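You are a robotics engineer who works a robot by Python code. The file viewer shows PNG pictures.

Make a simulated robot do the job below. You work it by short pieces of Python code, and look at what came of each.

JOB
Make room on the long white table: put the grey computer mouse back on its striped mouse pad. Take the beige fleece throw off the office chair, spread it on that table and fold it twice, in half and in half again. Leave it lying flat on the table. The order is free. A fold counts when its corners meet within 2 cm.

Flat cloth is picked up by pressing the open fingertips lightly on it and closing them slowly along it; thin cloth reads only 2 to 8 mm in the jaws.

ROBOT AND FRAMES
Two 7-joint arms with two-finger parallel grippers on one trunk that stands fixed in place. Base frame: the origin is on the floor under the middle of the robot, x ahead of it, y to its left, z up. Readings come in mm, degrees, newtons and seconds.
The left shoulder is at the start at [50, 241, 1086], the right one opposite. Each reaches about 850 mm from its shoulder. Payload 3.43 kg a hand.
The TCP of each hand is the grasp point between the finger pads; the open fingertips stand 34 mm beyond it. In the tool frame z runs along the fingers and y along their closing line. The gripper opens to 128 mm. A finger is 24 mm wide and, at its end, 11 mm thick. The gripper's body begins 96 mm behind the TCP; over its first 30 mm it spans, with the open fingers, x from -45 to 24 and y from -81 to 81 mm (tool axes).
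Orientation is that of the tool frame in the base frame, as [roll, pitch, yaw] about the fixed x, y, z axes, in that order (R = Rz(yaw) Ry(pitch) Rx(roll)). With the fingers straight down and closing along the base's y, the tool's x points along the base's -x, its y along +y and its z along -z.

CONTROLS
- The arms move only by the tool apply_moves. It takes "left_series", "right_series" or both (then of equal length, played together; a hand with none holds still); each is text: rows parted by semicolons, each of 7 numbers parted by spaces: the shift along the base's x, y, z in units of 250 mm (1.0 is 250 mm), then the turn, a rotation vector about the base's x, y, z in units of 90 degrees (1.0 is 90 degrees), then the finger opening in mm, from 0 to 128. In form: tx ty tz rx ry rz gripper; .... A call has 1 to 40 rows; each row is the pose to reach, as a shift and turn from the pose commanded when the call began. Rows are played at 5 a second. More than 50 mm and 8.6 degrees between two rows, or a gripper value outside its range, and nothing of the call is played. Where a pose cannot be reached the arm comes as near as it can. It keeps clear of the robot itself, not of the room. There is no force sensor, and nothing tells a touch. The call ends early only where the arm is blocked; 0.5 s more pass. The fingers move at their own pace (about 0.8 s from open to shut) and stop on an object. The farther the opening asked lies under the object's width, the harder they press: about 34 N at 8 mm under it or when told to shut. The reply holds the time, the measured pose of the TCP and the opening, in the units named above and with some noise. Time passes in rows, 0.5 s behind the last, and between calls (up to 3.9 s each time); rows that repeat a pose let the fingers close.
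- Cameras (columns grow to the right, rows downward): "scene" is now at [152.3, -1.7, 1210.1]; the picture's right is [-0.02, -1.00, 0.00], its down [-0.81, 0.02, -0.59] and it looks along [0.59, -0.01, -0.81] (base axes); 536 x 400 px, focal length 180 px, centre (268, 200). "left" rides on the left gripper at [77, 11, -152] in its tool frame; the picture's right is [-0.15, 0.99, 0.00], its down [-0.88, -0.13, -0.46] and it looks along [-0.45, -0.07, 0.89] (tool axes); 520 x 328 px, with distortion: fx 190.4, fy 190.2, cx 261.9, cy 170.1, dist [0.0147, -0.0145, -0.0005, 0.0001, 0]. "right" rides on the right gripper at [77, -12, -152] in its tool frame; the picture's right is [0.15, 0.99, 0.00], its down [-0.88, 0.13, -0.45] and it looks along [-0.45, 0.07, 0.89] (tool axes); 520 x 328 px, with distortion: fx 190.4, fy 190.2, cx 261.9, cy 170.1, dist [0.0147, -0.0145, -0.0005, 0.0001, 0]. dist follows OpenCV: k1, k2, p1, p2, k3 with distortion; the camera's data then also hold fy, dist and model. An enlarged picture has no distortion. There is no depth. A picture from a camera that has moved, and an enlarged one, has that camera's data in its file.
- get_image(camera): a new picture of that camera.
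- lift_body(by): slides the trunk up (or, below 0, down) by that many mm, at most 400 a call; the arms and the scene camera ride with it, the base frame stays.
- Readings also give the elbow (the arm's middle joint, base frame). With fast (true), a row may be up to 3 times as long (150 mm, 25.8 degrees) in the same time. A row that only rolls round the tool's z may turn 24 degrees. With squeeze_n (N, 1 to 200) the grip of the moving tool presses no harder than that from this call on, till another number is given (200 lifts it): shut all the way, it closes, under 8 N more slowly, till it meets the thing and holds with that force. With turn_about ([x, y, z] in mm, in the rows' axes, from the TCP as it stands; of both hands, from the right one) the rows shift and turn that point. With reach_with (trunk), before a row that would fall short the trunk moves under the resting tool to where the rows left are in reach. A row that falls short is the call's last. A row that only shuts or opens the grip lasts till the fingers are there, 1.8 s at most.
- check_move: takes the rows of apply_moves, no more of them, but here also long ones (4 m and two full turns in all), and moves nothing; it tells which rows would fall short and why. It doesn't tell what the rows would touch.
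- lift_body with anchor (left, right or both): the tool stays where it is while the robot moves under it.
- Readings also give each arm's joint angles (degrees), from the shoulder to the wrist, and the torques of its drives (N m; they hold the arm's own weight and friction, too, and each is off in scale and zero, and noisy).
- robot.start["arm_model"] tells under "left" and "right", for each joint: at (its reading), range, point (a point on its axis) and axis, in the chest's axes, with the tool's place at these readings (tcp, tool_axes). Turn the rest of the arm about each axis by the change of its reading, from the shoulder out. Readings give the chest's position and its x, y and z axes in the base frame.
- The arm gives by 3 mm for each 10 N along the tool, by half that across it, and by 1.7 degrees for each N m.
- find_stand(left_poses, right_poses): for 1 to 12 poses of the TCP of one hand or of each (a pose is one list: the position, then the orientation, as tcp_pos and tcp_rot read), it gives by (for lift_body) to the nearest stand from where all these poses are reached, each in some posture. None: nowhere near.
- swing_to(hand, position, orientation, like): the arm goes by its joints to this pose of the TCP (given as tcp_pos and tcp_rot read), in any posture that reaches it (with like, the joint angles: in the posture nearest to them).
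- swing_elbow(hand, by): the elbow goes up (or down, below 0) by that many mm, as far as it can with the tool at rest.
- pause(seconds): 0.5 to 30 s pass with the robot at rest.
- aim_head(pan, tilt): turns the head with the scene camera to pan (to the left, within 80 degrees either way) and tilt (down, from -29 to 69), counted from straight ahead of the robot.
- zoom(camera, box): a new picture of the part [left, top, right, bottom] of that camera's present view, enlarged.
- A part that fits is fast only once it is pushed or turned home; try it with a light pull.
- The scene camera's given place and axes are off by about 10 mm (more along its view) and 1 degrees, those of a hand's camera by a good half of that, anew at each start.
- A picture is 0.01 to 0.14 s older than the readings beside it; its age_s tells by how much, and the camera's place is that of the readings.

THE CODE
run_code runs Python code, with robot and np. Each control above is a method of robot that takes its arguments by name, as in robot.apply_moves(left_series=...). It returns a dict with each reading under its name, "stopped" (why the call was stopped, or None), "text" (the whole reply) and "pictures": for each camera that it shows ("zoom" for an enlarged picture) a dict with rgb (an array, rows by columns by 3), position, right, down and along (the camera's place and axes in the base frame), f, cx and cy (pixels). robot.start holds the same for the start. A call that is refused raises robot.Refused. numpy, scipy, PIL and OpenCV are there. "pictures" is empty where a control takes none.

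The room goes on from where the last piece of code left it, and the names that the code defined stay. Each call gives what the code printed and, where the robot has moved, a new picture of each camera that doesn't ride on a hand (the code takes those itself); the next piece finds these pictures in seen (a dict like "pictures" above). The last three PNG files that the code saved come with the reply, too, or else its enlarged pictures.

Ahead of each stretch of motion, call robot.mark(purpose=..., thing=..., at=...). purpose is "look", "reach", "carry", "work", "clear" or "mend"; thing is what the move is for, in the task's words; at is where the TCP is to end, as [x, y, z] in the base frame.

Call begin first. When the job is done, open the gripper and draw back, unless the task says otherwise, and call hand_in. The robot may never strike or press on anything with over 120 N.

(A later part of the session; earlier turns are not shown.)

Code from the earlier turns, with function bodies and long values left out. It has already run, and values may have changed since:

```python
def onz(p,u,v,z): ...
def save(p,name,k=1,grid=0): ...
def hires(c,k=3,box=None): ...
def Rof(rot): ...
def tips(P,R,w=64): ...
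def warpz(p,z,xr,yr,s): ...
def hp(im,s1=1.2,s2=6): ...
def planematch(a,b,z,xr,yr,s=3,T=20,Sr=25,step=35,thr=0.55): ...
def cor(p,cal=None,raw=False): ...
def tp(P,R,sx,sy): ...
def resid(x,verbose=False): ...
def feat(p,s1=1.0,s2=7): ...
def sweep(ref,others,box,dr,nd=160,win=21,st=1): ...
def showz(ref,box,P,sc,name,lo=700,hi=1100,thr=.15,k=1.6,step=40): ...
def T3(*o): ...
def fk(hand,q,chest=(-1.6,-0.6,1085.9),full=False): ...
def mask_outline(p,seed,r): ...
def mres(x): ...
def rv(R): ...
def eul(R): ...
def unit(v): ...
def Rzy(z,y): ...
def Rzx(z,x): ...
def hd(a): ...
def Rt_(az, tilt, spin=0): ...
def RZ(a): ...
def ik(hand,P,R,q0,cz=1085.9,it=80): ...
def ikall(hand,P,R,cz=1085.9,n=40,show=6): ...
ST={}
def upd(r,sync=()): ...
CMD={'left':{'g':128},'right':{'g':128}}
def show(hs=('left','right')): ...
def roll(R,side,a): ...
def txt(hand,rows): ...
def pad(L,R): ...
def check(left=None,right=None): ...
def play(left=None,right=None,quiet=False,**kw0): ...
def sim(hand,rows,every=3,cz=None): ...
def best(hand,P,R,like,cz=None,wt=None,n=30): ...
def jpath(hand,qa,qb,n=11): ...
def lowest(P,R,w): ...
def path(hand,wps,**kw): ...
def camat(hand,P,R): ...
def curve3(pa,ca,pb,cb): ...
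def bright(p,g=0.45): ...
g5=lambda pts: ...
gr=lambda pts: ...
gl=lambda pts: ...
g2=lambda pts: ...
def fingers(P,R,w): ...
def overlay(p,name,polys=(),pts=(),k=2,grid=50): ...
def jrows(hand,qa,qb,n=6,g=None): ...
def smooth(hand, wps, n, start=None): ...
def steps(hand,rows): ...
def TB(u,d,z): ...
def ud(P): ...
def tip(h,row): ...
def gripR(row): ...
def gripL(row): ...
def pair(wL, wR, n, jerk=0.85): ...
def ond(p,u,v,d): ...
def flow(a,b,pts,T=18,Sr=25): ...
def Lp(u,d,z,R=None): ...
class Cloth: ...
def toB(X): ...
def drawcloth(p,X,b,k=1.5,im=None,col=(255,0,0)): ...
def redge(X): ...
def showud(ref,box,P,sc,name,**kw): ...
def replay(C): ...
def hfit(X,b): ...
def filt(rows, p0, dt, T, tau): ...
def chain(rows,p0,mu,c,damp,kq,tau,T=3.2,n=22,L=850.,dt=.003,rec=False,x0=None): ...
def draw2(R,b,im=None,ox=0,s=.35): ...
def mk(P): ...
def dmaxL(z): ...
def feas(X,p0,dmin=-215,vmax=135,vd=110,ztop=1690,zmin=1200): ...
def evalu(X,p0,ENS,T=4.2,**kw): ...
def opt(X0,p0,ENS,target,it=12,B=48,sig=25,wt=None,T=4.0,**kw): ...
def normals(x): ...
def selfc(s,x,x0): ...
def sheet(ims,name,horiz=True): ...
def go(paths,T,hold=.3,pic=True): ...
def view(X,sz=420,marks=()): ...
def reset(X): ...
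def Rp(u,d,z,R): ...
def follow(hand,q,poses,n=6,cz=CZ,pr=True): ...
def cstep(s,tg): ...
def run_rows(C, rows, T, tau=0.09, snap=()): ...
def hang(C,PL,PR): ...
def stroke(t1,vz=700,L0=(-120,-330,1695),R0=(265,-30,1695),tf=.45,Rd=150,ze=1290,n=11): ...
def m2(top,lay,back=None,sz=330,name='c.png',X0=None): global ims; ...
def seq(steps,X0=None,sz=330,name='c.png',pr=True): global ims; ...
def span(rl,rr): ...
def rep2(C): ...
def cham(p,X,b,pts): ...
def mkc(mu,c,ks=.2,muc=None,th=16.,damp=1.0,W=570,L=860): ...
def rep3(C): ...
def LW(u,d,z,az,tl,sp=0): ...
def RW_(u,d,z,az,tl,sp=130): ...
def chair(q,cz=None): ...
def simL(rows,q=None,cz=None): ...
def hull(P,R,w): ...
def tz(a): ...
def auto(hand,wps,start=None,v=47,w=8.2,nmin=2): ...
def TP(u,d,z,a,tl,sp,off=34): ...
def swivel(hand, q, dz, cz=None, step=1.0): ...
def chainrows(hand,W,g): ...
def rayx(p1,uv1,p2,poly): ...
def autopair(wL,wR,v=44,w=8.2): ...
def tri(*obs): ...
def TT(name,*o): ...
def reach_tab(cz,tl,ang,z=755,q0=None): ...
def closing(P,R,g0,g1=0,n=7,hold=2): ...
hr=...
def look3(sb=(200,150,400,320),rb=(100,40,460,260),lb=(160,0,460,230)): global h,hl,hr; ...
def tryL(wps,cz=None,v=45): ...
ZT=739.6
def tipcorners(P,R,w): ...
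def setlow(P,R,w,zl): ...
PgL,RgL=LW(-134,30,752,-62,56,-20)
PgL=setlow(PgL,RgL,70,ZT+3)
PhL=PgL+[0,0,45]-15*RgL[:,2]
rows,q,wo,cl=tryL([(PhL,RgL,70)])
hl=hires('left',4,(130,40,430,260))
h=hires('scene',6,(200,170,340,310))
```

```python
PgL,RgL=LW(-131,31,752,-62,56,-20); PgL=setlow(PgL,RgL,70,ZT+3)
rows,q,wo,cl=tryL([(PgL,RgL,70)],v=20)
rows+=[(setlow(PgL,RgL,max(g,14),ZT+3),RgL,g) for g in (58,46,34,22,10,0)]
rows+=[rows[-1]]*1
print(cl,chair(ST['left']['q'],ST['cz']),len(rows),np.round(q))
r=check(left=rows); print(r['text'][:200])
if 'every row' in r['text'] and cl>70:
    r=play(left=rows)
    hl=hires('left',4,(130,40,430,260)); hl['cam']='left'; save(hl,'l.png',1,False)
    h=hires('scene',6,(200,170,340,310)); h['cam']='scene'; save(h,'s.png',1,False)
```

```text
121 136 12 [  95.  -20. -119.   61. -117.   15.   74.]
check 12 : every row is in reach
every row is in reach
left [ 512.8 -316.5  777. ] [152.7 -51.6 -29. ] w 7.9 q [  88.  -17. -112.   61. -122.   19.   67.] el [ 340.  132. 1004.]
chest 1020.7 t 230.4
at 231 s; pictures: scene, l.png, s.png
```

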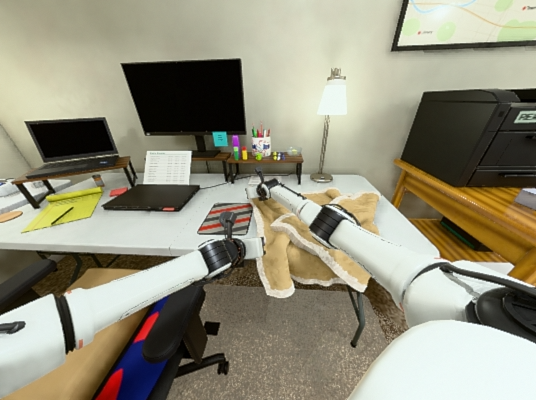

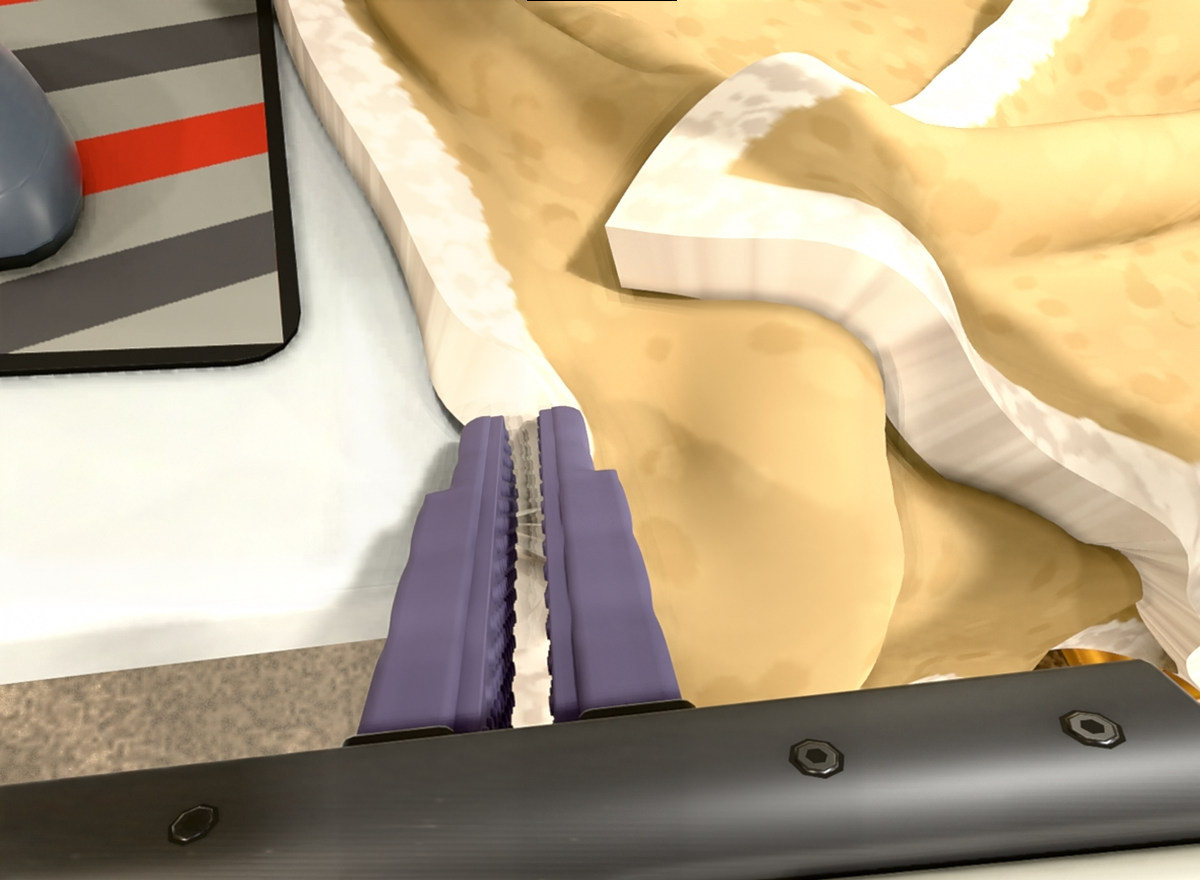

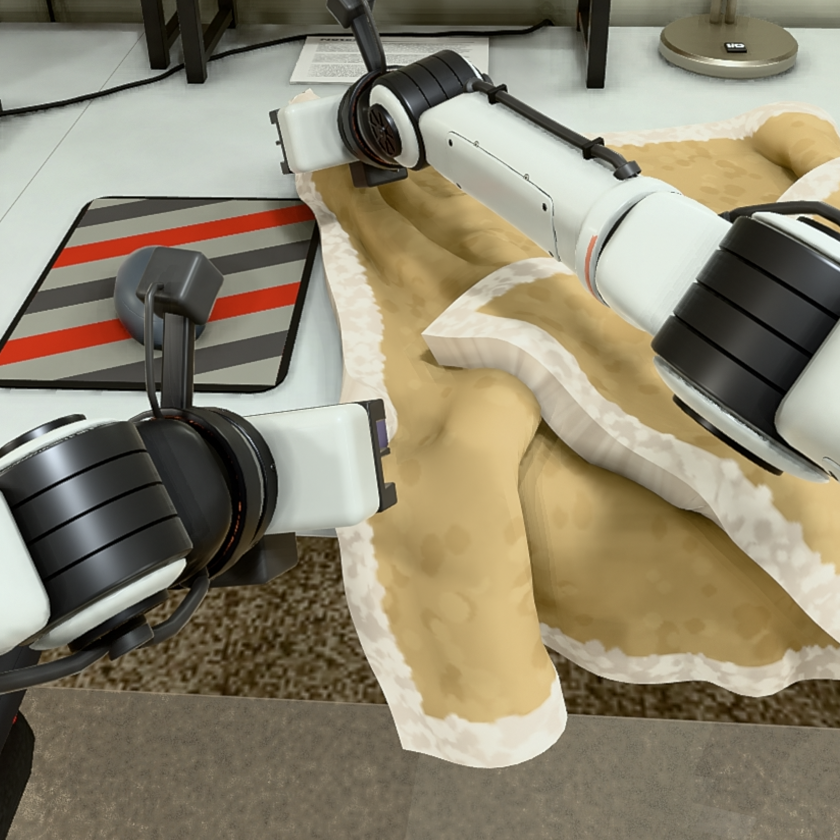

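```python
print('now',chair(ST['left']['q'],ST['cz']))
W1=LW(-150,30,800,-62,54,-25); W2=LW(-225,32,815,-60,52,-30)
rows,q,wo,cl=tryL([(*W1,0),(*W2,0)],v=25)
print(cl,wo,len(rows),np.round(q))
r=check(left=rows); print(r['text'][:200])
if 'every row' in r['text'] and cl>75:
    robot.mark(purpose='work',thing='beige fleece throw',at=[float(x) for x in W2[0]])
    r=play(left=rows)
    print(chair(ST['left']['q'],ST['cz']))
    hl=hires('left',3,(130,20,500,280)); hl['cam']='left'; save(hl,'l.png',1,False)
    h=hires('scene',6,(190,160,400,320)); h['cam']='scene'; save(h,'s.png',1,False)
```

```text
now 95
85 0.11179754009558959 10 [  94.   -9. -105.   58.  -89.   27.   43.]
check 10 : every row is in reach
every row is in reach
left [ 579.4 -252.2  835.6] [147.5 -43.6 -17.5] w 7.3 q [  93.   -9. -104.   59.  -91.   28.   44.] el [ 353.  175. 1034.]
chest 1020.7 t 233.3
80
at 234 s; pictures: scene, l.png, s.png
```

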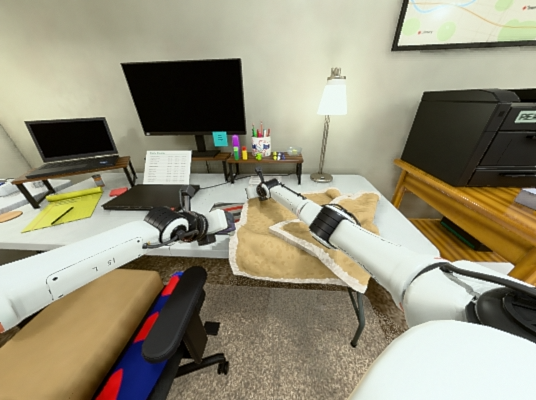

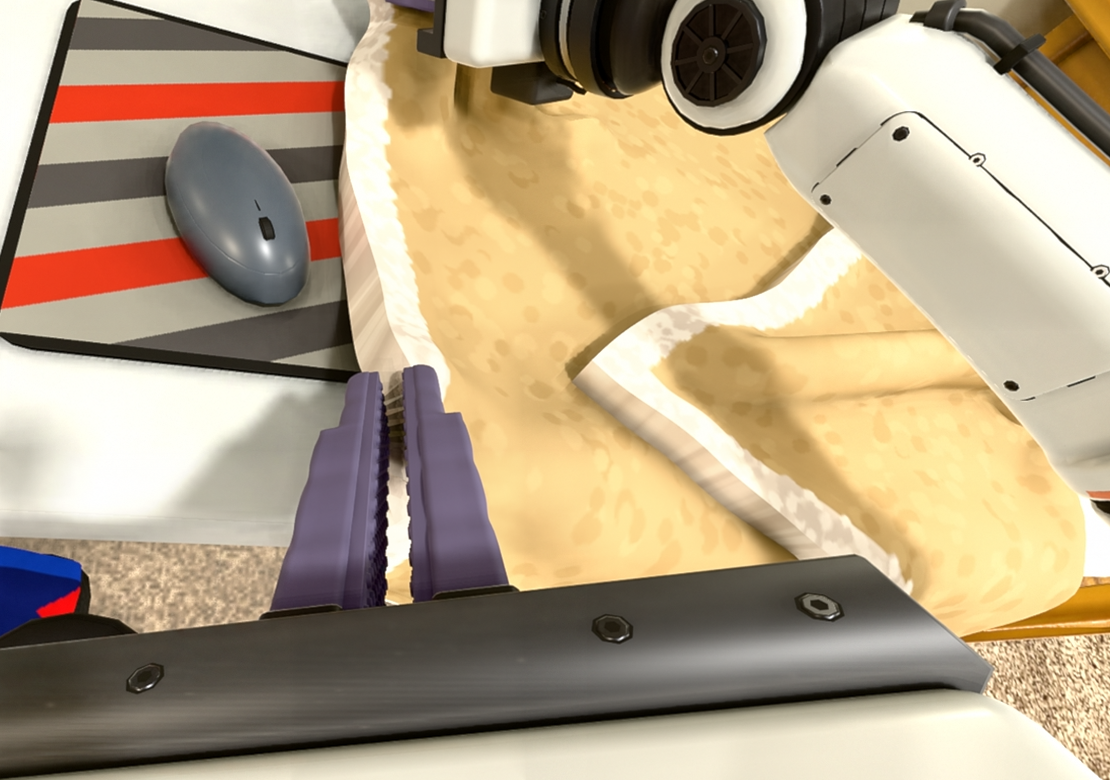

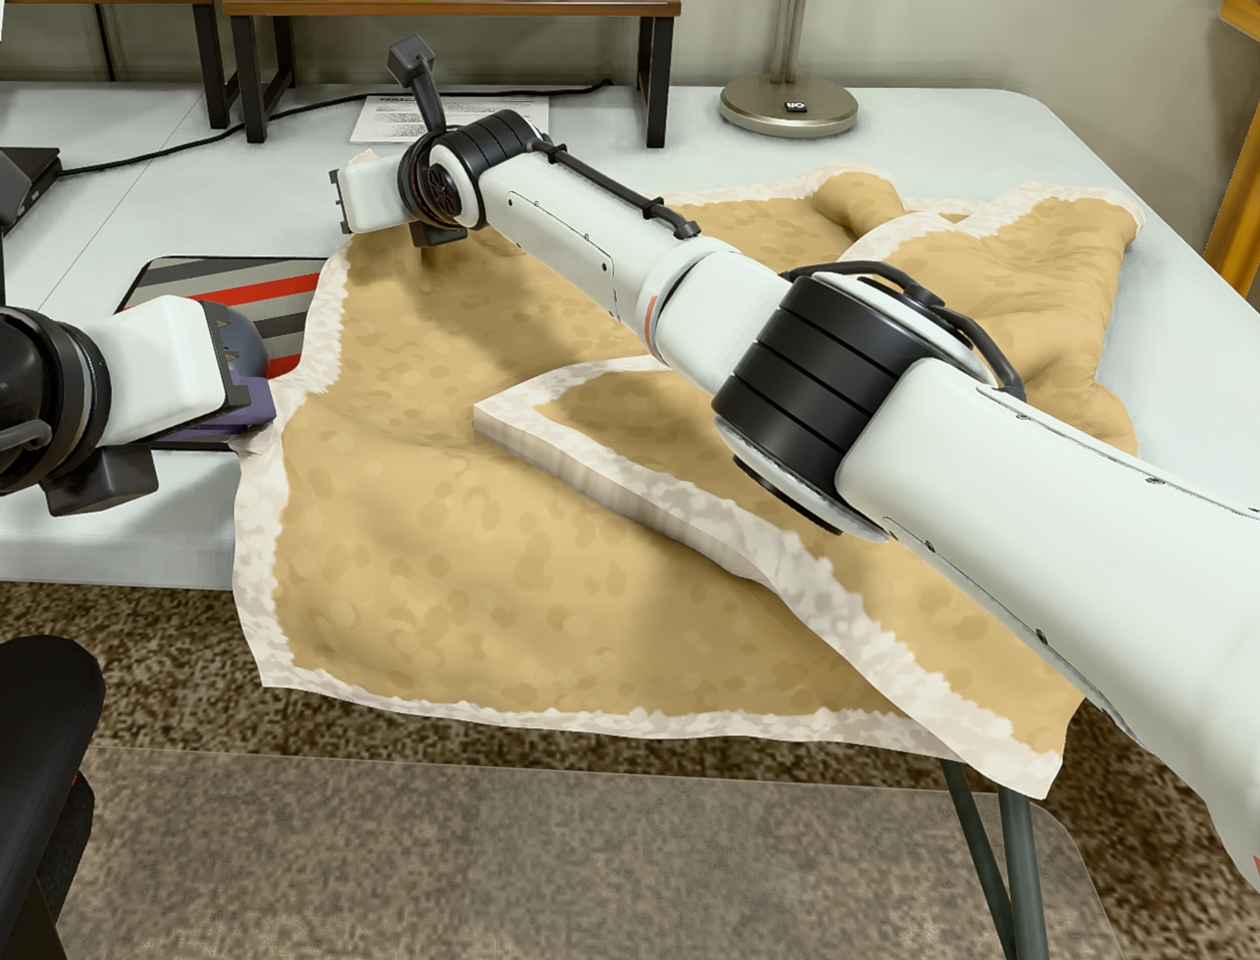

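```python
W1=LW(-228,32,778,-60,46,-32); W2=LW(-240,20,800,-60,45,-32); W3=LW(-260,-45,870,-66,46,-36)
r1,q,wo,cl=tryL([(*W1,0)],v=20); print(cl,wo,np.round(q),len(r1))
r2=[(*W1,45.)]
r3=auto('left',[(*W2,50),(*W3,50)],start=(W1[0],W1[1],45.),v=35) if True else None
rowsL=r1+r2+r3
print(len(rowsL)); print(simL(rowsL))
print(check(left=rowsL)['text'][:200])
```

```text
81 0.021788114603215076 [  90.  -14. -103.   49.  -85.   34.   36.] 2
10
L end [100.   6. -98.  75. -81.  40.  39.] 0.0 elbow [ 355.  251. 1072.] chair 69
[100.1    5.61 -97.62  74.59 -80.69  40.42  38.98]
check 10 : every row is in reach
every row is in reach
at 234 s; pictures: scene
```

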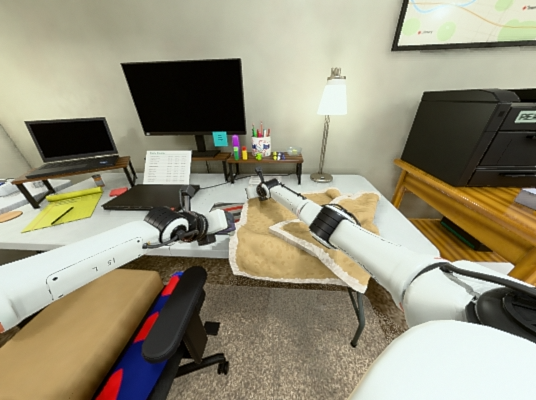

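```python
W1=LW(-228,32,778,-60,46,-32)
r1,q,wo,cl=tryL([(*W1,0)],v=15)
rowsL=r1+[(*W1,50.)]
PR,RR=CMD['right']['P'],CMD['right']['R']
rowsR=[(PR,RR,0.)]*len(r1)+[(PR,RR,66.)]
robot.mark(purpose='work',thing='beige fleece throw',at=[float(x) for x in W1[0]])
r=play(left=rowsL,right=rowsR)
print(chair(ST['left']['q'],ST['cz']))
robot.mark(purpose='clear',thing='beige fleece throw',at=[float(x) for x in PR+[0,0,185]])
r=robot.lift_body(by=185); upd(r,('left','right')); print(r['stopped']); show()
look3(sb=(200,190,400,350),rb=(100,100,500,300),lb=(160,20,460,260))
```

```text
left [ 583.4 -251.   801.4] [151.3 -37.7 -18.4] w 49.9 q [  89.  -13. -103.   50.  -86.   34.   37.] el [ 349.  152. 1014.]
right [ 795.2 -517.3  784.6] [179.9 -62.1 -15.7] w 66.4 q [  66.   31.  -39.   28.   38.  -26. -170.] el [ 307. -388.  926.]
chest 1020.7 t 239.4
82
None
left [ 583.4 -252.6  983.9] [151.3 -37.7 -18.5] w 49.9 q [  90.  -14. -104.   50.  -84.   33.   36.] el [ 347.  151. 1199.]
right [ 794.6 -517.9  969.6] [179.9 -62.1 -15.7] w 66.4 q [  65.   31.  -39.   28.   39.  -26. -170.] el [ 303. -390. 1105.]
chest 1205.8 t 242.2
at 242 s; pictures: scene, r.png, s.png, l.png
```

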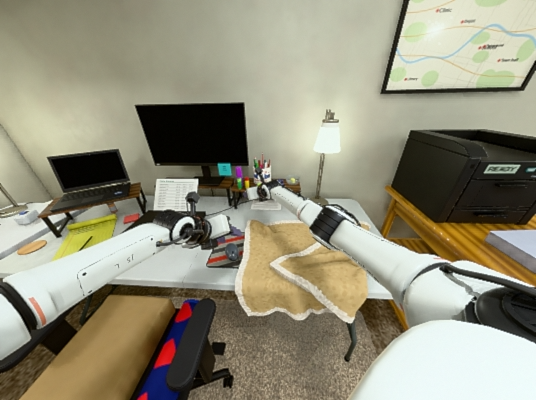

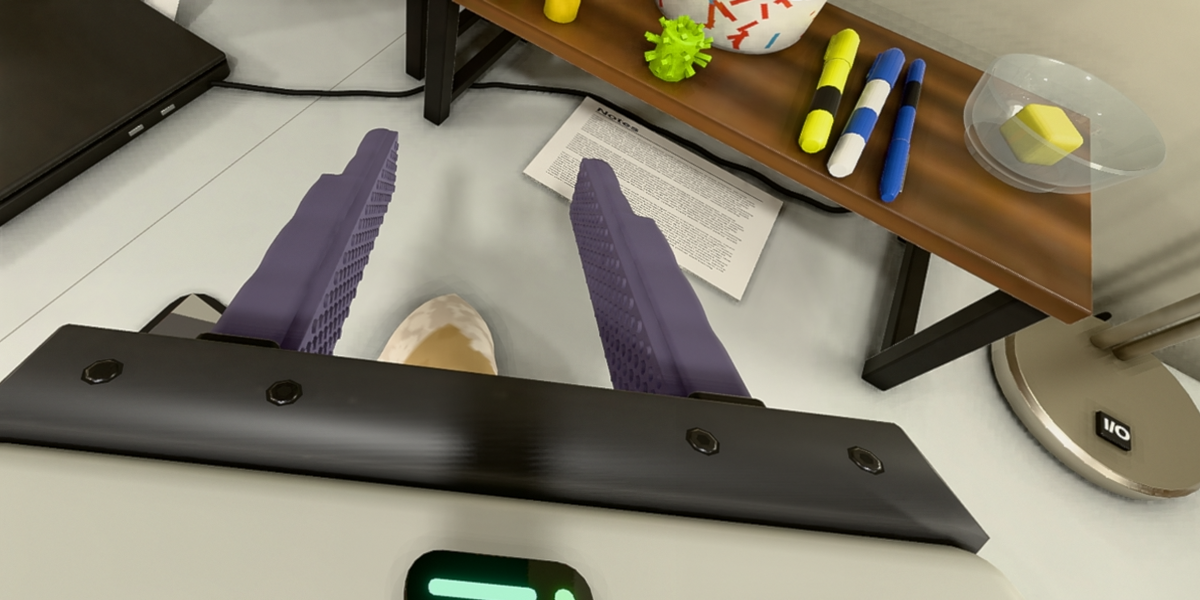

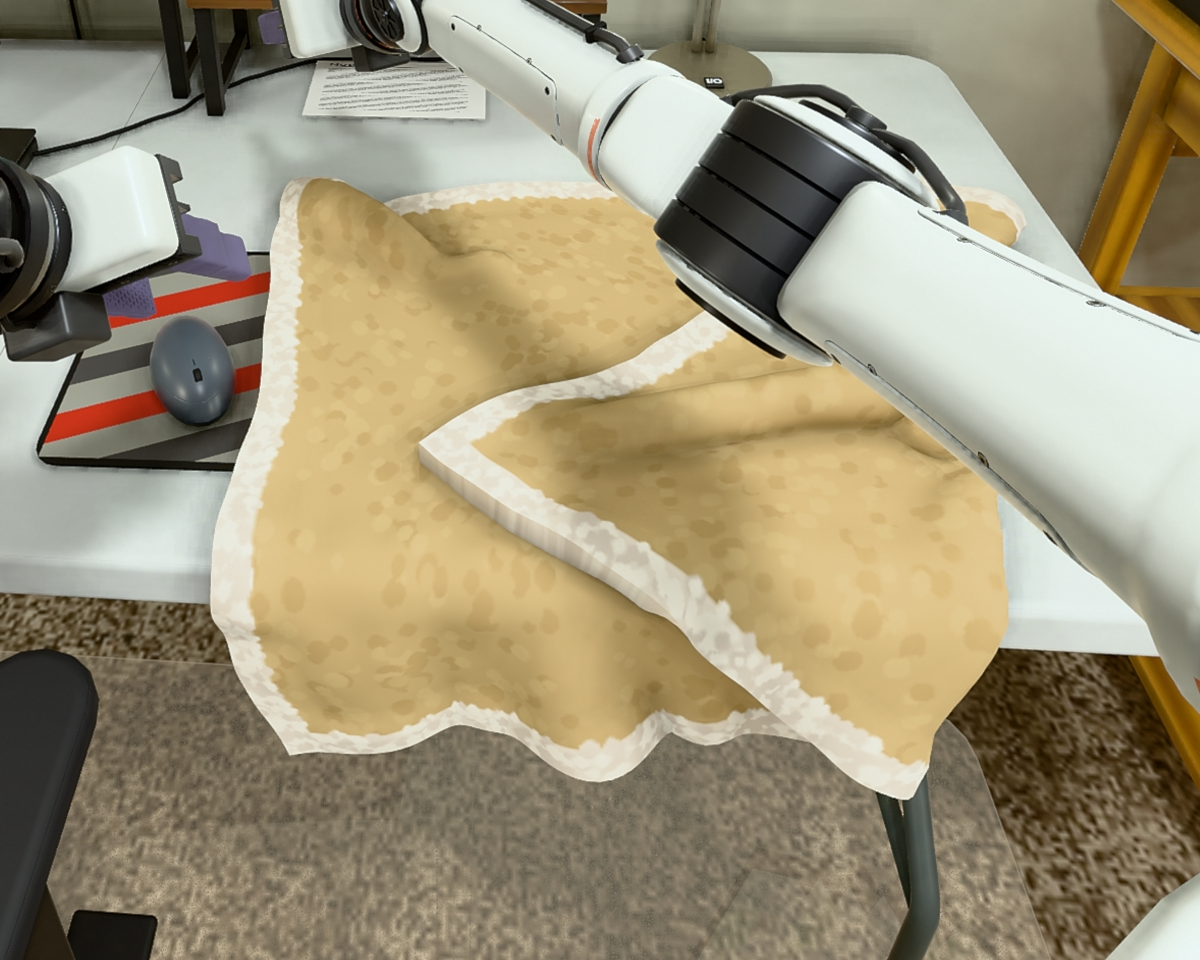

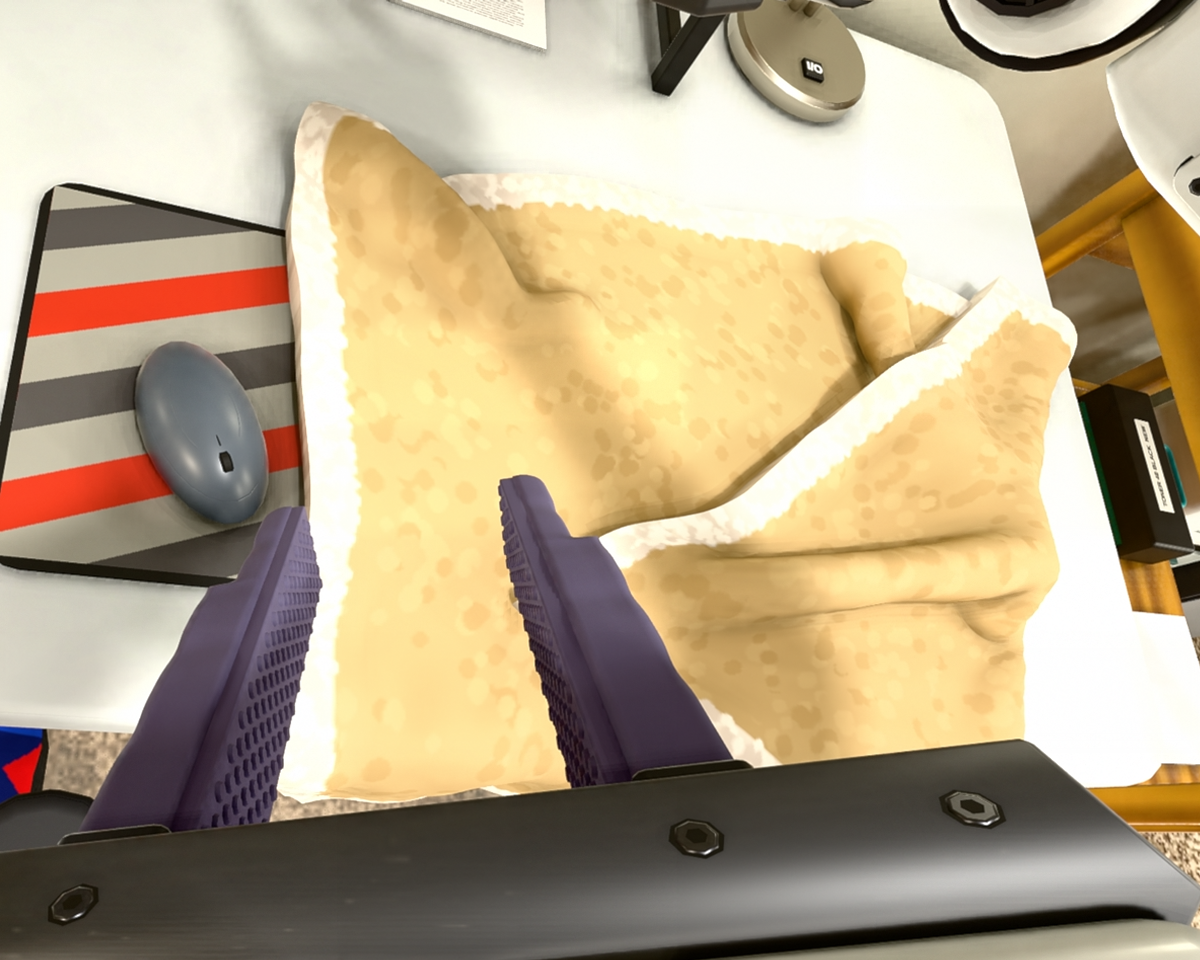

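```python
import cv2
from PIL import Image, ImageDraw
def plan(p,z,ur=(-400,520),dr=(-220,560),s=1.2,grid=50):
    pc=cor(p)
    us=np.arange(ur[0],ur[1],1/s); ds=np.arange(dr[1],dr[0],-1/s)
    U,D=np.meshgrid(us,ds)
    o=TB(0,0,z); eu=TB(1,0,z)-o; ed=TB(0,1,z)-o
    Pw=o+U[...,None]*eu+D[...,None]*ed
    V=Pw-np.array(pc['position'])
    x=V@np.array(pc['right']); y=V@np.array(pc['down']); zz=V@np.array(pc['along'])
    mx=(pc['cx']+pc['f']*x/zz).astype(np.float32); my=(pc['cy']+pc['f']*y/zz).astype(np.float32)
    mx[zz<=0]=-1
    im=cv2.remap(np.ascontiguousarray(p['rgb']),mx,my,cv2.INTER_LINEAR)
    I=Image.fromarray(im); dr_=ImageDraw.Draw(I,'RGBA')
    if grid:
        for u in range(int(np.ceil(ur[0]/grid))*grid,ur[1],grid):
            X=(u-ur[0])*s; dr_.line([(X,0),(X,im.shape[0])],fill=(0,0,255,70 if u%100 else 120)); dr_.text((X+2,2),str(u),fill=(255,0,0,255))
        for d in range(int(np.ceil(dr[0]/grid))*grid,dr[1],grid):
            Y=(dr[1]-d)*s; dr_.line([(0,Y),(im.shape[1],Y)],fill=(0,0,255,70 if d%100 else 120)); dr_.text((2,Y+2),str(d),fill=(255,0,0,255))
    return I
plan(h,761).save('ps.png'); plan(hl,761).save('pl.png')
TT('B',(h,296,180),(hl,315,103),(hr,447,294))
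TT('Binner',(h,312,180),(hl,347,115),(hr,443,325))
TT('coneapex',(h,450,255),(hl,527,290))
TT('D',(h,419,443),(hl,0,0)) if False else None
print('D at 782',np.round(ud(onz(cor(h),419,443,782))),'bottom',np.round(ud(onz(cor(h),421,463,761))))
```

```text
B [-239.  406.  760.] [2.6 1.6 1.2]
Binner [-221.  378.  781.] [1.3 1.2 1.5]
coneapex [-89. 301. 759.] [0.1 0.1]
D at 782 [-103.   75.  782.] bottom [-102.   76.  761.]
at 242 s; pictures: ps.png, pl.png
```

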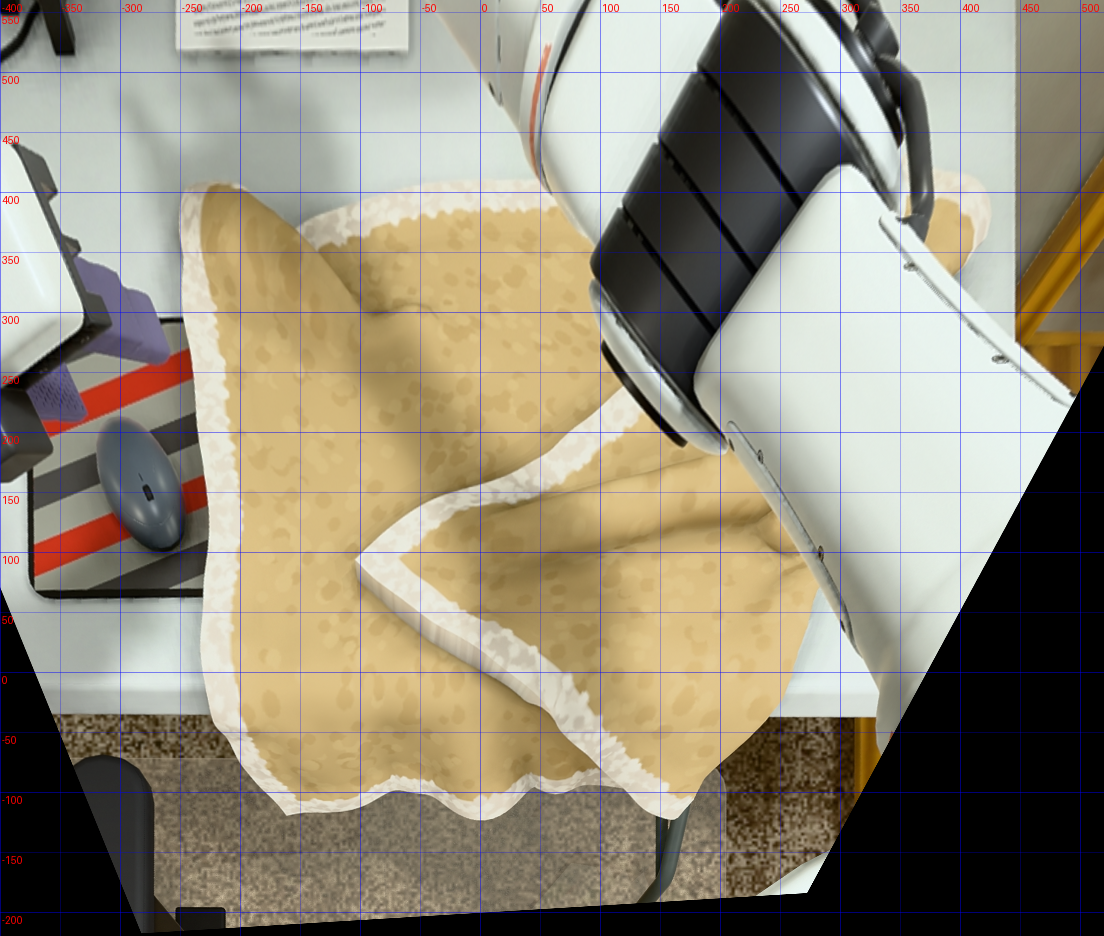

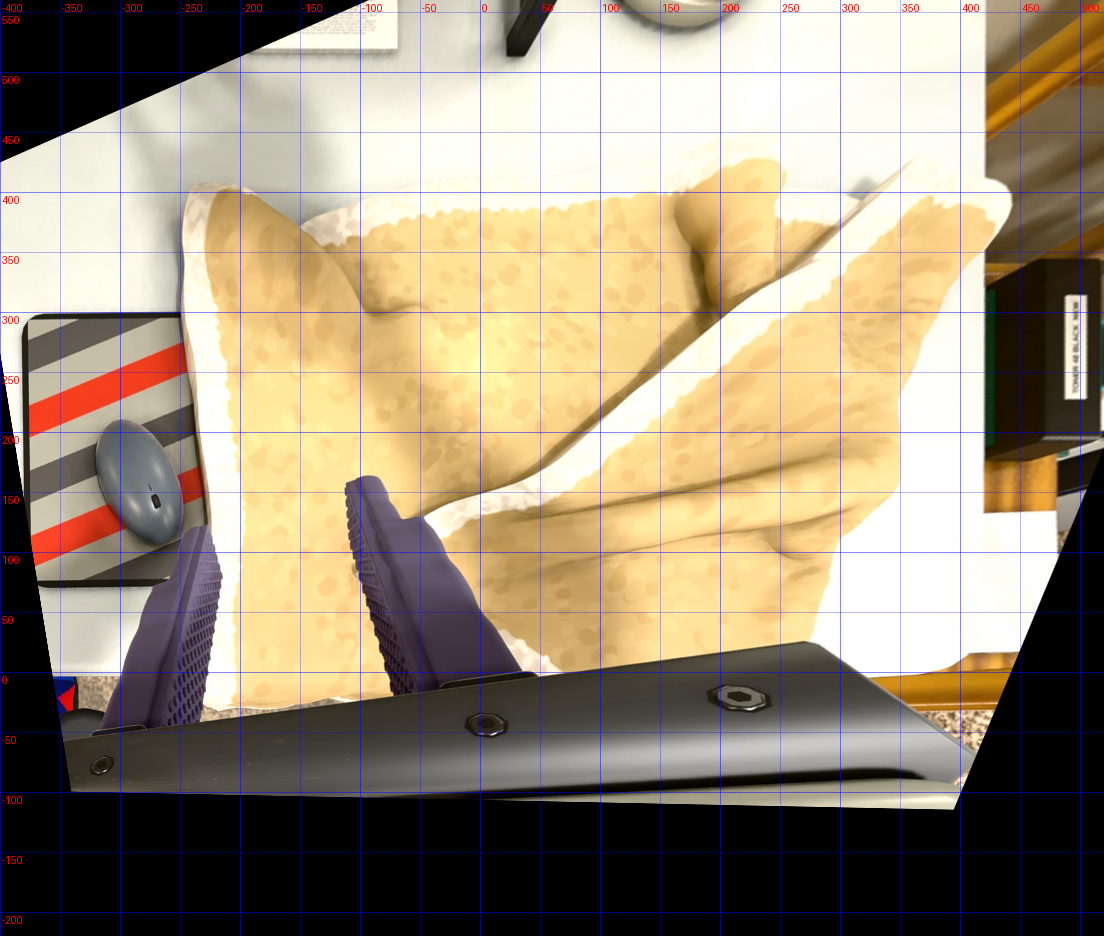

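```python
hl5=hires('left',6,(340,50,450,150)); hl5['cam']='left'; save(hl5,'l.png',1,50)
for z in (770,785,800): print(z,[np.round(ud(onz(cor(hl),u,v,z)))[:2] for u,v in [(998,277),(950,330),(880,380),(1075,335)]])
DZ=165
WR=TP(300,350,850+DZ,52,55,-18)
W0=TP(0,330,1010,90,58,-8)
WL=LW(-230,-50,1040,-68,48,-36)
rowsL,rowsR=autopair([(*WL,50)],[(*W0,70),(*WR,70)])
print(len(rowsR)); print(simL(rowsL)); sim('right',rowsR,every=4,cz=ST['cz'])
print(check(left=rowsL,right=rowsR)['text'][:300])
```

```text
770 [array([345., 417.]), array([275., 348.]), array([192., 284.]), array([423., 378.])]
785 [array([320., 398.]), array([253., 332.]), array([173., 271.]), array([395., 361.])]
800 [array([295., 380.]), array([230., 316.]), array([154., 258.]), array([367., 344.])]
Traceback (most recent call last):
  File "code177", line 7, in <module>
    rowsL,rowsR=autopair([(*WL,50)],[(*W0,70),(*WR,70)])
                ~~~~~~~~^^^^^^^^^^^^^^^^^^^^^^^^^^^^^^^^
  File "code142", line 3, in autopair
    rl,rr=pair(wL,wR,n);a,b=steps('left',rl),steps('right',rr)
          ~~~~^^^^^^^^^
  File "code65", line 6, in pair
    WL,WR=curve('left',wL),curve('right',wR);c=[0]
          ~~~~~^^^^^^^^^^^
  File "code65", line 5, in curve
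    W=[(CMD[hand]['P'],CMD[hand]['R'])]+[(np.array(p,float),R) for p,R in w];return W
                                                                   ^^^
ValueError: too many values to unpack (expected 2)
at 242 s; pictures: l.png
```

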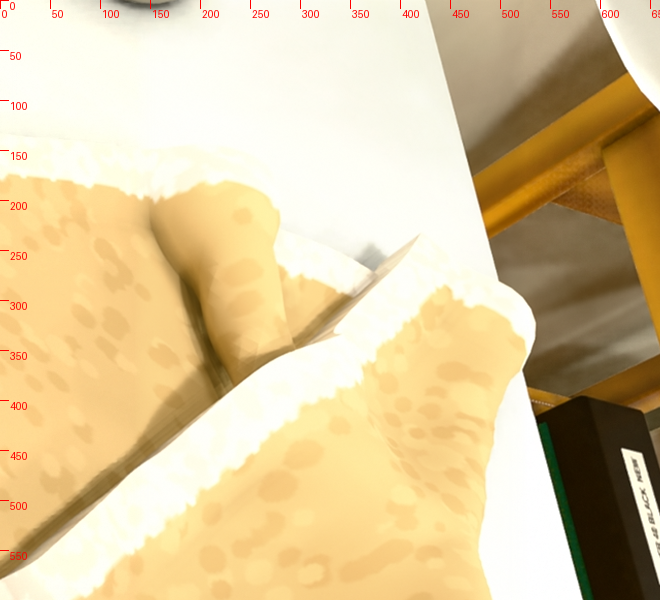

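```python
def both(wL,wR,v=45):
    a=auto('left',wL,v=v); b=auto('right',wR,v=v); n=max(len(a),len(b))
    return auto('left',wL,v=v,nmin=n),auto('right',wR,v=v,nmin=n)
WR=TP(280,345,850+DZ,55,55,-18)
rowsL,rowsR=both([(*WL,50)],[(*W0,70),(*WR,70)])
print(len(rowsL),len(rowsR)); qL=simL(rowsL); sim('right',rowsR,every=4,cz=ST['cz'])
print(chair(qL,ST['cz']-DZ))
for dz in (40,80,120): 
    q2=swivel('left',qL,dz,ST['cz']); print(dz,q2,chair(q2,ST['cz']-DZ-20))
print(check(left=rowsL,right=rowsR)['text'][:300])
```

```text
20 20
L end [ 100.    5. -101.   79.  -84.   34.   43.] 0.0 elbow [ 355.  249. 1257.] chair 222
0 [ 792. -519.  971.] [  65.   32.  -39.   31.   36.  -27. -167.] 0.0 0.0 [ 299. -394. 1104.]
4 [ 749. -541.  990.] [  57.   41.  -37.   52.   24.  -41. -148.] 0.0 0.0 [ 261. -435. 1086.]
8 [ 638. -615. 1027.] [  48.   56.  -33.   76.   18.  -64. -133.] 0.0 0.0 [ 195. -492. 1095.]
12 [ 519. -734. 1033.] [  41.   69.  -29.   77.   21.  -74. -127.] 0.0 0.0 [ 142. -527. 1124.]
16 [ 464. -811. 1034.] [  42.   70.  -28.   66.   20.  -74. -130.] 0.0 0.0 [ 138. -531. 1135.]
19 [ 453. -827. 1035.] [  44.   70.  -28.   62.   20.  -73. -131.] 0.0 0.0 [ 141. -530. 1135.]
87
40 [ 109.02    2.55 -113.     79.23  -68.34   25.23   38.75] 115
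80 [ 117.48   -2.16 -125.09   79.23  -41.6    16.97   22.79] 154
120 [ 127.68  -11.7  -141.25   79.23   27.21   14.97  -30.76] 199
check 20 : every row is in reach
every row is in reach
at 242 s; pictures: scene
```

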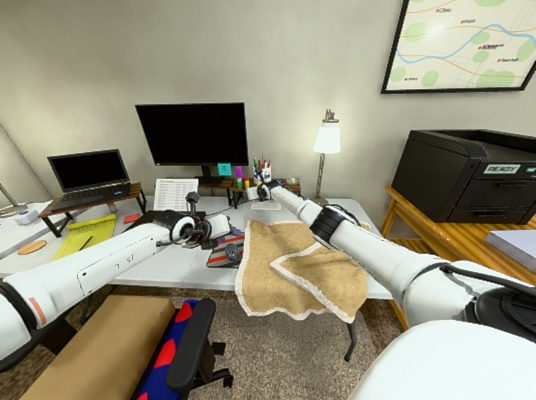

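```python
WL=LW(-225,-30,1120,-68,42,-36)
rowsL,rowsR=both([(*WL,50)],[(*W0,70),(*WR,70)])
qL=simL(rowsL); print(chair(qL,1000),chair(qL,1040))
r=check(left=rowsL,right=rowsR); print(r['text'][:200])
if 'every row' in r['text'] and chair(qL,1000)>100:
    robot.mark(purpose='reach',thing='beige fleece throw',at=[float(x) for x in TP(310,375,770,55,55,-18)[0]])
    r=play(left=rowsL,right=rowsR)
    print('chair',chair(ST['left']['q'],ST['cz']-DZ))
    hA0=hires('scene',6,(200,190,400,350)); hA0['cam']='scene'
    if chair(ST['left']['q'],ST['cz']-DZ)>90:
        r=robot.lift_body(by=-DZ); upd(r,('left','right')); show()
    look3(sb=(200,150,420,330),rb=(100,40,460,280),lb=(160,20,460,260))
```

```text
L end [106.  -4. -92.  62. -73.  53.  34.] 0.0 elbow [ 345.  201. 1291.] chair 223
108 138
check 20 : every row is in reach
every row is in reach
left [ 541.9 -210.7 1147.1] [151.9 -33.  -23.3] w 49.9 q [106.  -3. -92.  63. -73.  52.  35.] el [ 346.  204. 1290.]
right [ 454.3 -826.5 1035.4] [156.9 -51.2 -51.2] w 70.4 q [  44.   71.  -30.   62.   21.  -73. -130.] el [ 141. -530. 1138.]
chest 1205.8 t 246.5
chair 138
left [ 541.4 -210.5  981.7] [151.9 -33.  -23.3] w 49.9 q [107.  -3. -92.  63. -73.  52.  35.] el [ 343.  201. 1130.]
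right [ 455.1 -827.2  871. ] [156.8 -51.3 -51.2] w 70.4 q [  44.   70.  -28.   62.   20.  -73. -131.] el [ 141. -528.  971.]
chest 1040.3 t 249.0
at 249 s; pictures: scene, r.png, s.png, l.png
```

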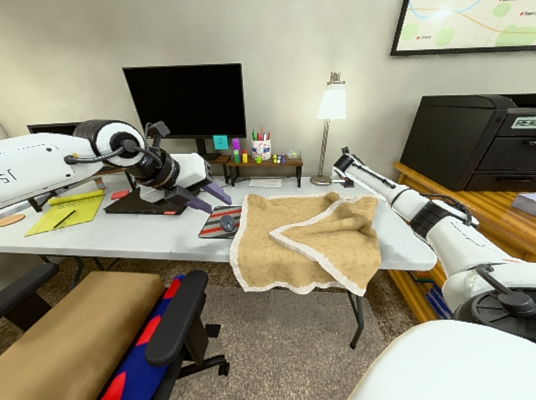

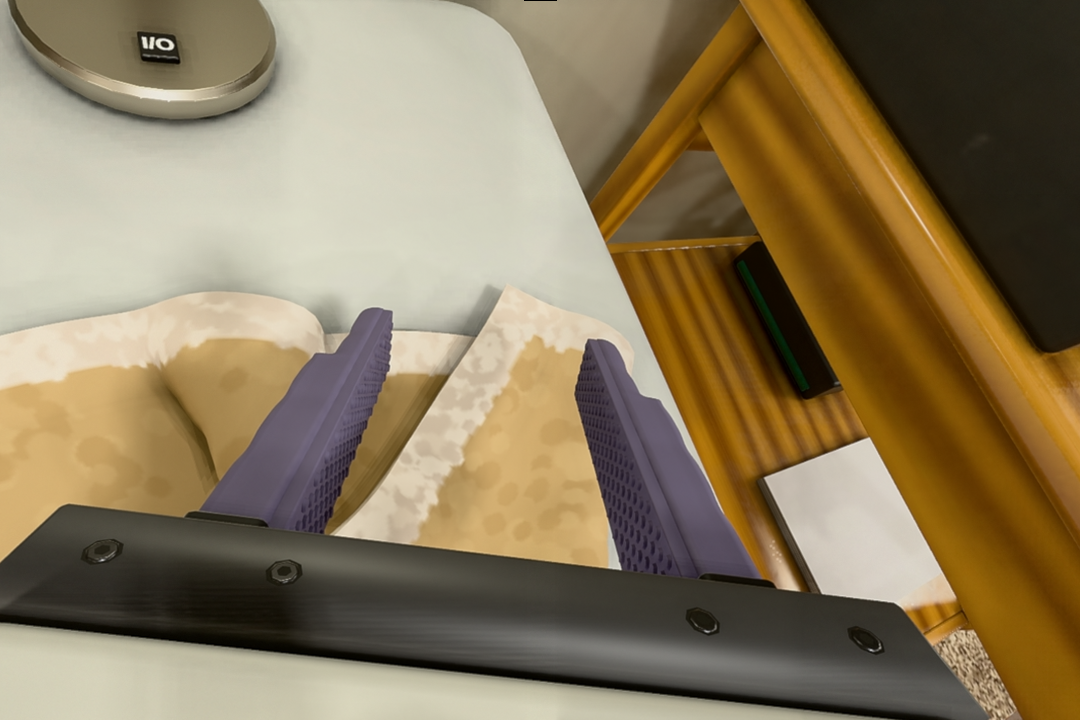

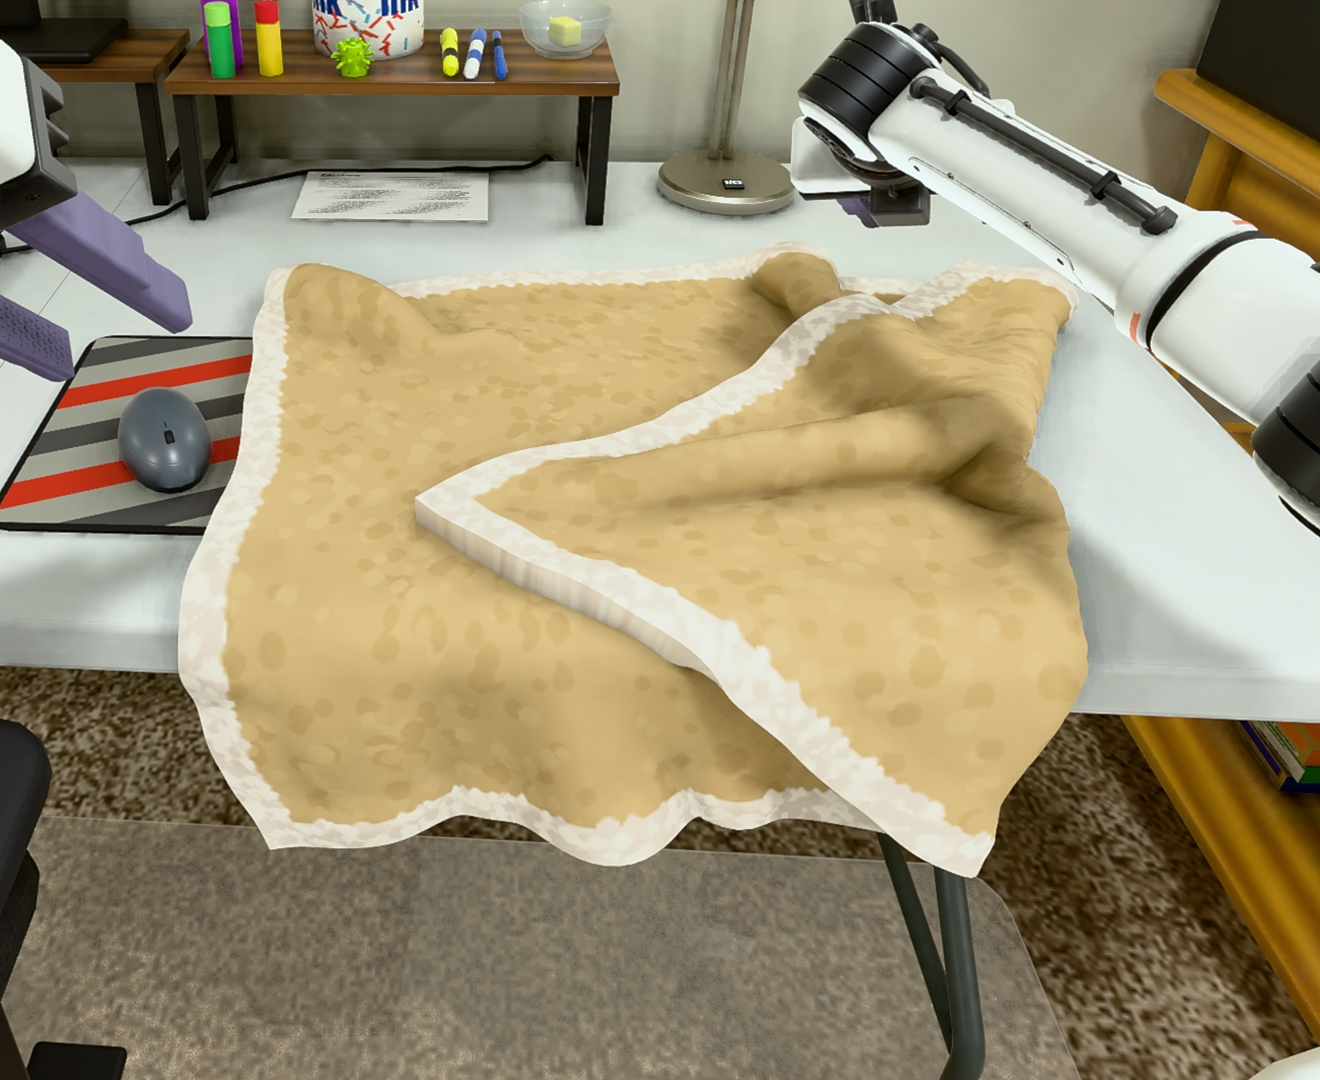

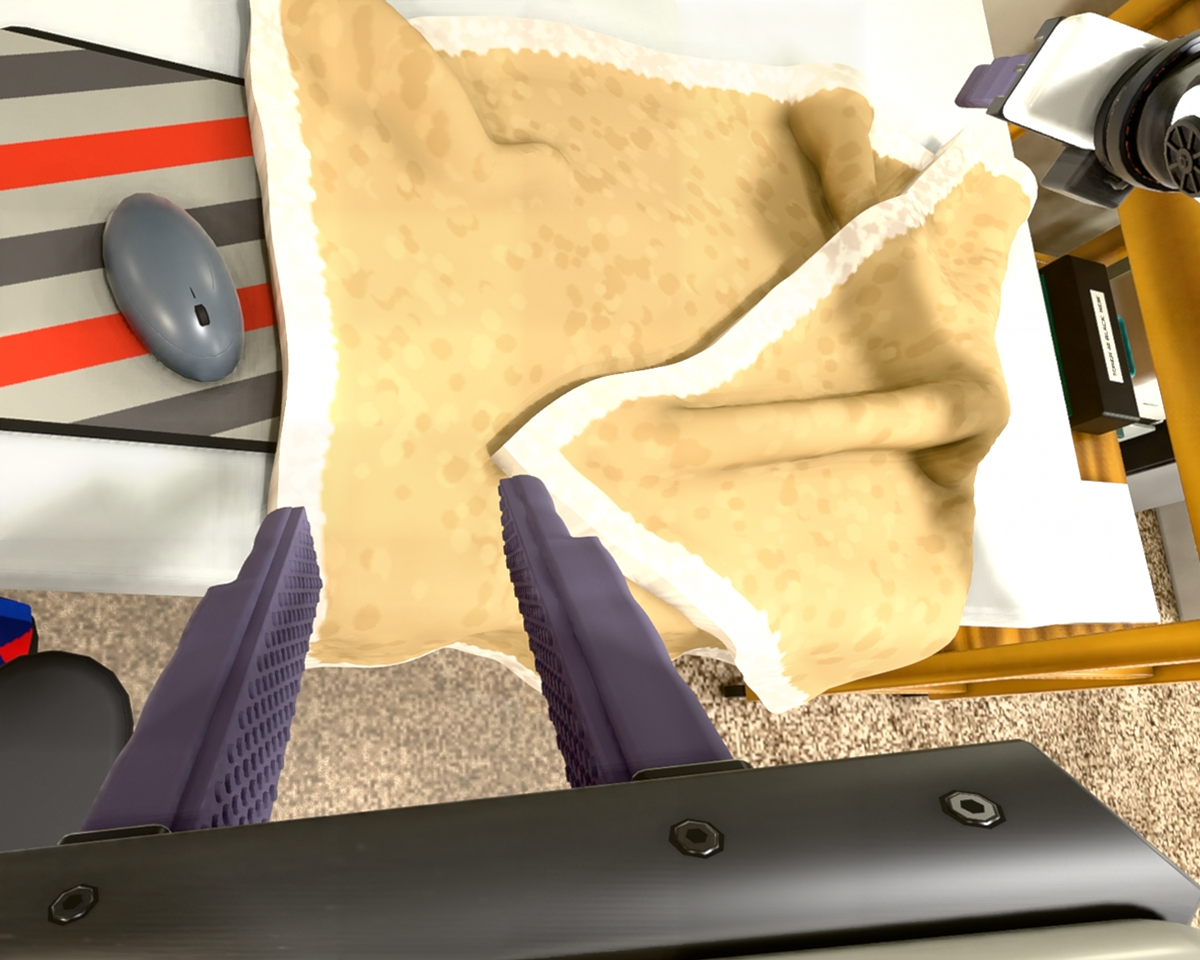

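```python
TT('A',(h,962,262),(hr,507,286))
TT('A inner',(h,975,281),(hr,531,337),(hl,975,166))
c=curve3(cor(hr),[(531,337),(505,385),(480,425),(450,470),(425,520)],cor(h),[(975,281),(945,305),(915,320),(890,313),(850,320),(815,345)]) if False else None
for z in (775,785,795): print(z,[np.round(ud(onz(cor(hr),u,v,z)))[:2] for u,v in [(507,286),(475,337),(430,405),(390,470),(345,525),(560,312),(625,335)]])
print('lower far edge',[np.round(ud(onz(cor(hr),u,v,761)))[:2] for u,v in [(400,331),(470,336)]])
for z in (775,785,795): print(z,'S',[np.round(ud(onz(cor(h),u,v,z)))[:2] for u,v in [(962,262),(930,283),(890,303)]])
```

```text
A [351. 422. 767.] [1.6 1.6]
A inner [350. 385. 769.] [4.  3.9 1.3]
775 [array([348., 417.]), array([317., 388.]), array([281., 354.]), array([254., 327.]), array([229., 308.]), array([376., 397.]), array([414., 376.])]
785 [array([341., 411.]), array([312., 383.]), array([278., 351.]), array([251., 325.]), array([227., 307.]), array([368., 392.]), array([405., 372.])]
795 [array([335., 405.]), array([307., 378.]), array([274., 348.]), array([248., 322.]), array([225., 305.]), array([360., 386.]), array([396., 368.])]
lower far edge [array([283., 404.]), array([322., 395.])]
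775 S [array([341., 405.]), array([302., 367.]), array([259., 333.])]
785 S [array([332., 386.]), array([294., 349.]), array([252., 315.])]
795 S [array([323., 367.]), array([285., 330.]), array([245., 297.])]
at 249 s; pictures: none, as the robot has not moved
```

```python
def scoop(hand,Pg,Rg,g0,zl,v=22,gs=None):
    Pg=setlow(Pg,Rg,g0,zl)
    rows=auto(hand,[(Pg,Rg,g0)],v=v,nmin=3)
    gs=gs or list(np.arange(g0-12,0,-12))+[0]
    rows+=[(setlow(Pg,Rg,max(g,14),zl),Rg,float(g)) for g in gs]
    rows+=[rows[-1]]
    return rows
Pg,Rg=TP(334,384,775,53,54,-18)
rows=scoop('right',Pg,Rg,68,761)
print(np.round([ud(x) for x in tipcorners(setlow(Pg,Rg,68,761),Rg,68)]).tolist())
print(np.round(hull(*rows[-1])[4:12]).tolist())
overlay(hr,'r.png',fingers(setlow(Pg,Rg,68,761),Rg,68),(),1,0)
r=check(right=rows); print(r['text'][:200])
```

```text
[[303.0, 391.0, 764.0], [294.0, 396.0, 761.0], [362.0, 362.0, 781.0], [372.0, 357.0, 784.0], [306.0, 406.0, 782.0], [296.0, 411.0, 779.0], [365.0, 377.0, 799.0], [374.0, 372.0, 802.0]]
[[196.0, 306.0, 796.0], [165.0, 265.0, 834.0], [337.0, 237.0, 837.0], [306.0, 196.0, 874.0], [202.0, 350.0, 849.0], [171.0, 308.0, 887.0], [343.0, 281.0, 890.0], [312.0, 239.0, 927.0]]
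check 15 : every row is in reach
every row is in reach
at 249 s; pictures: scene, r.png
```

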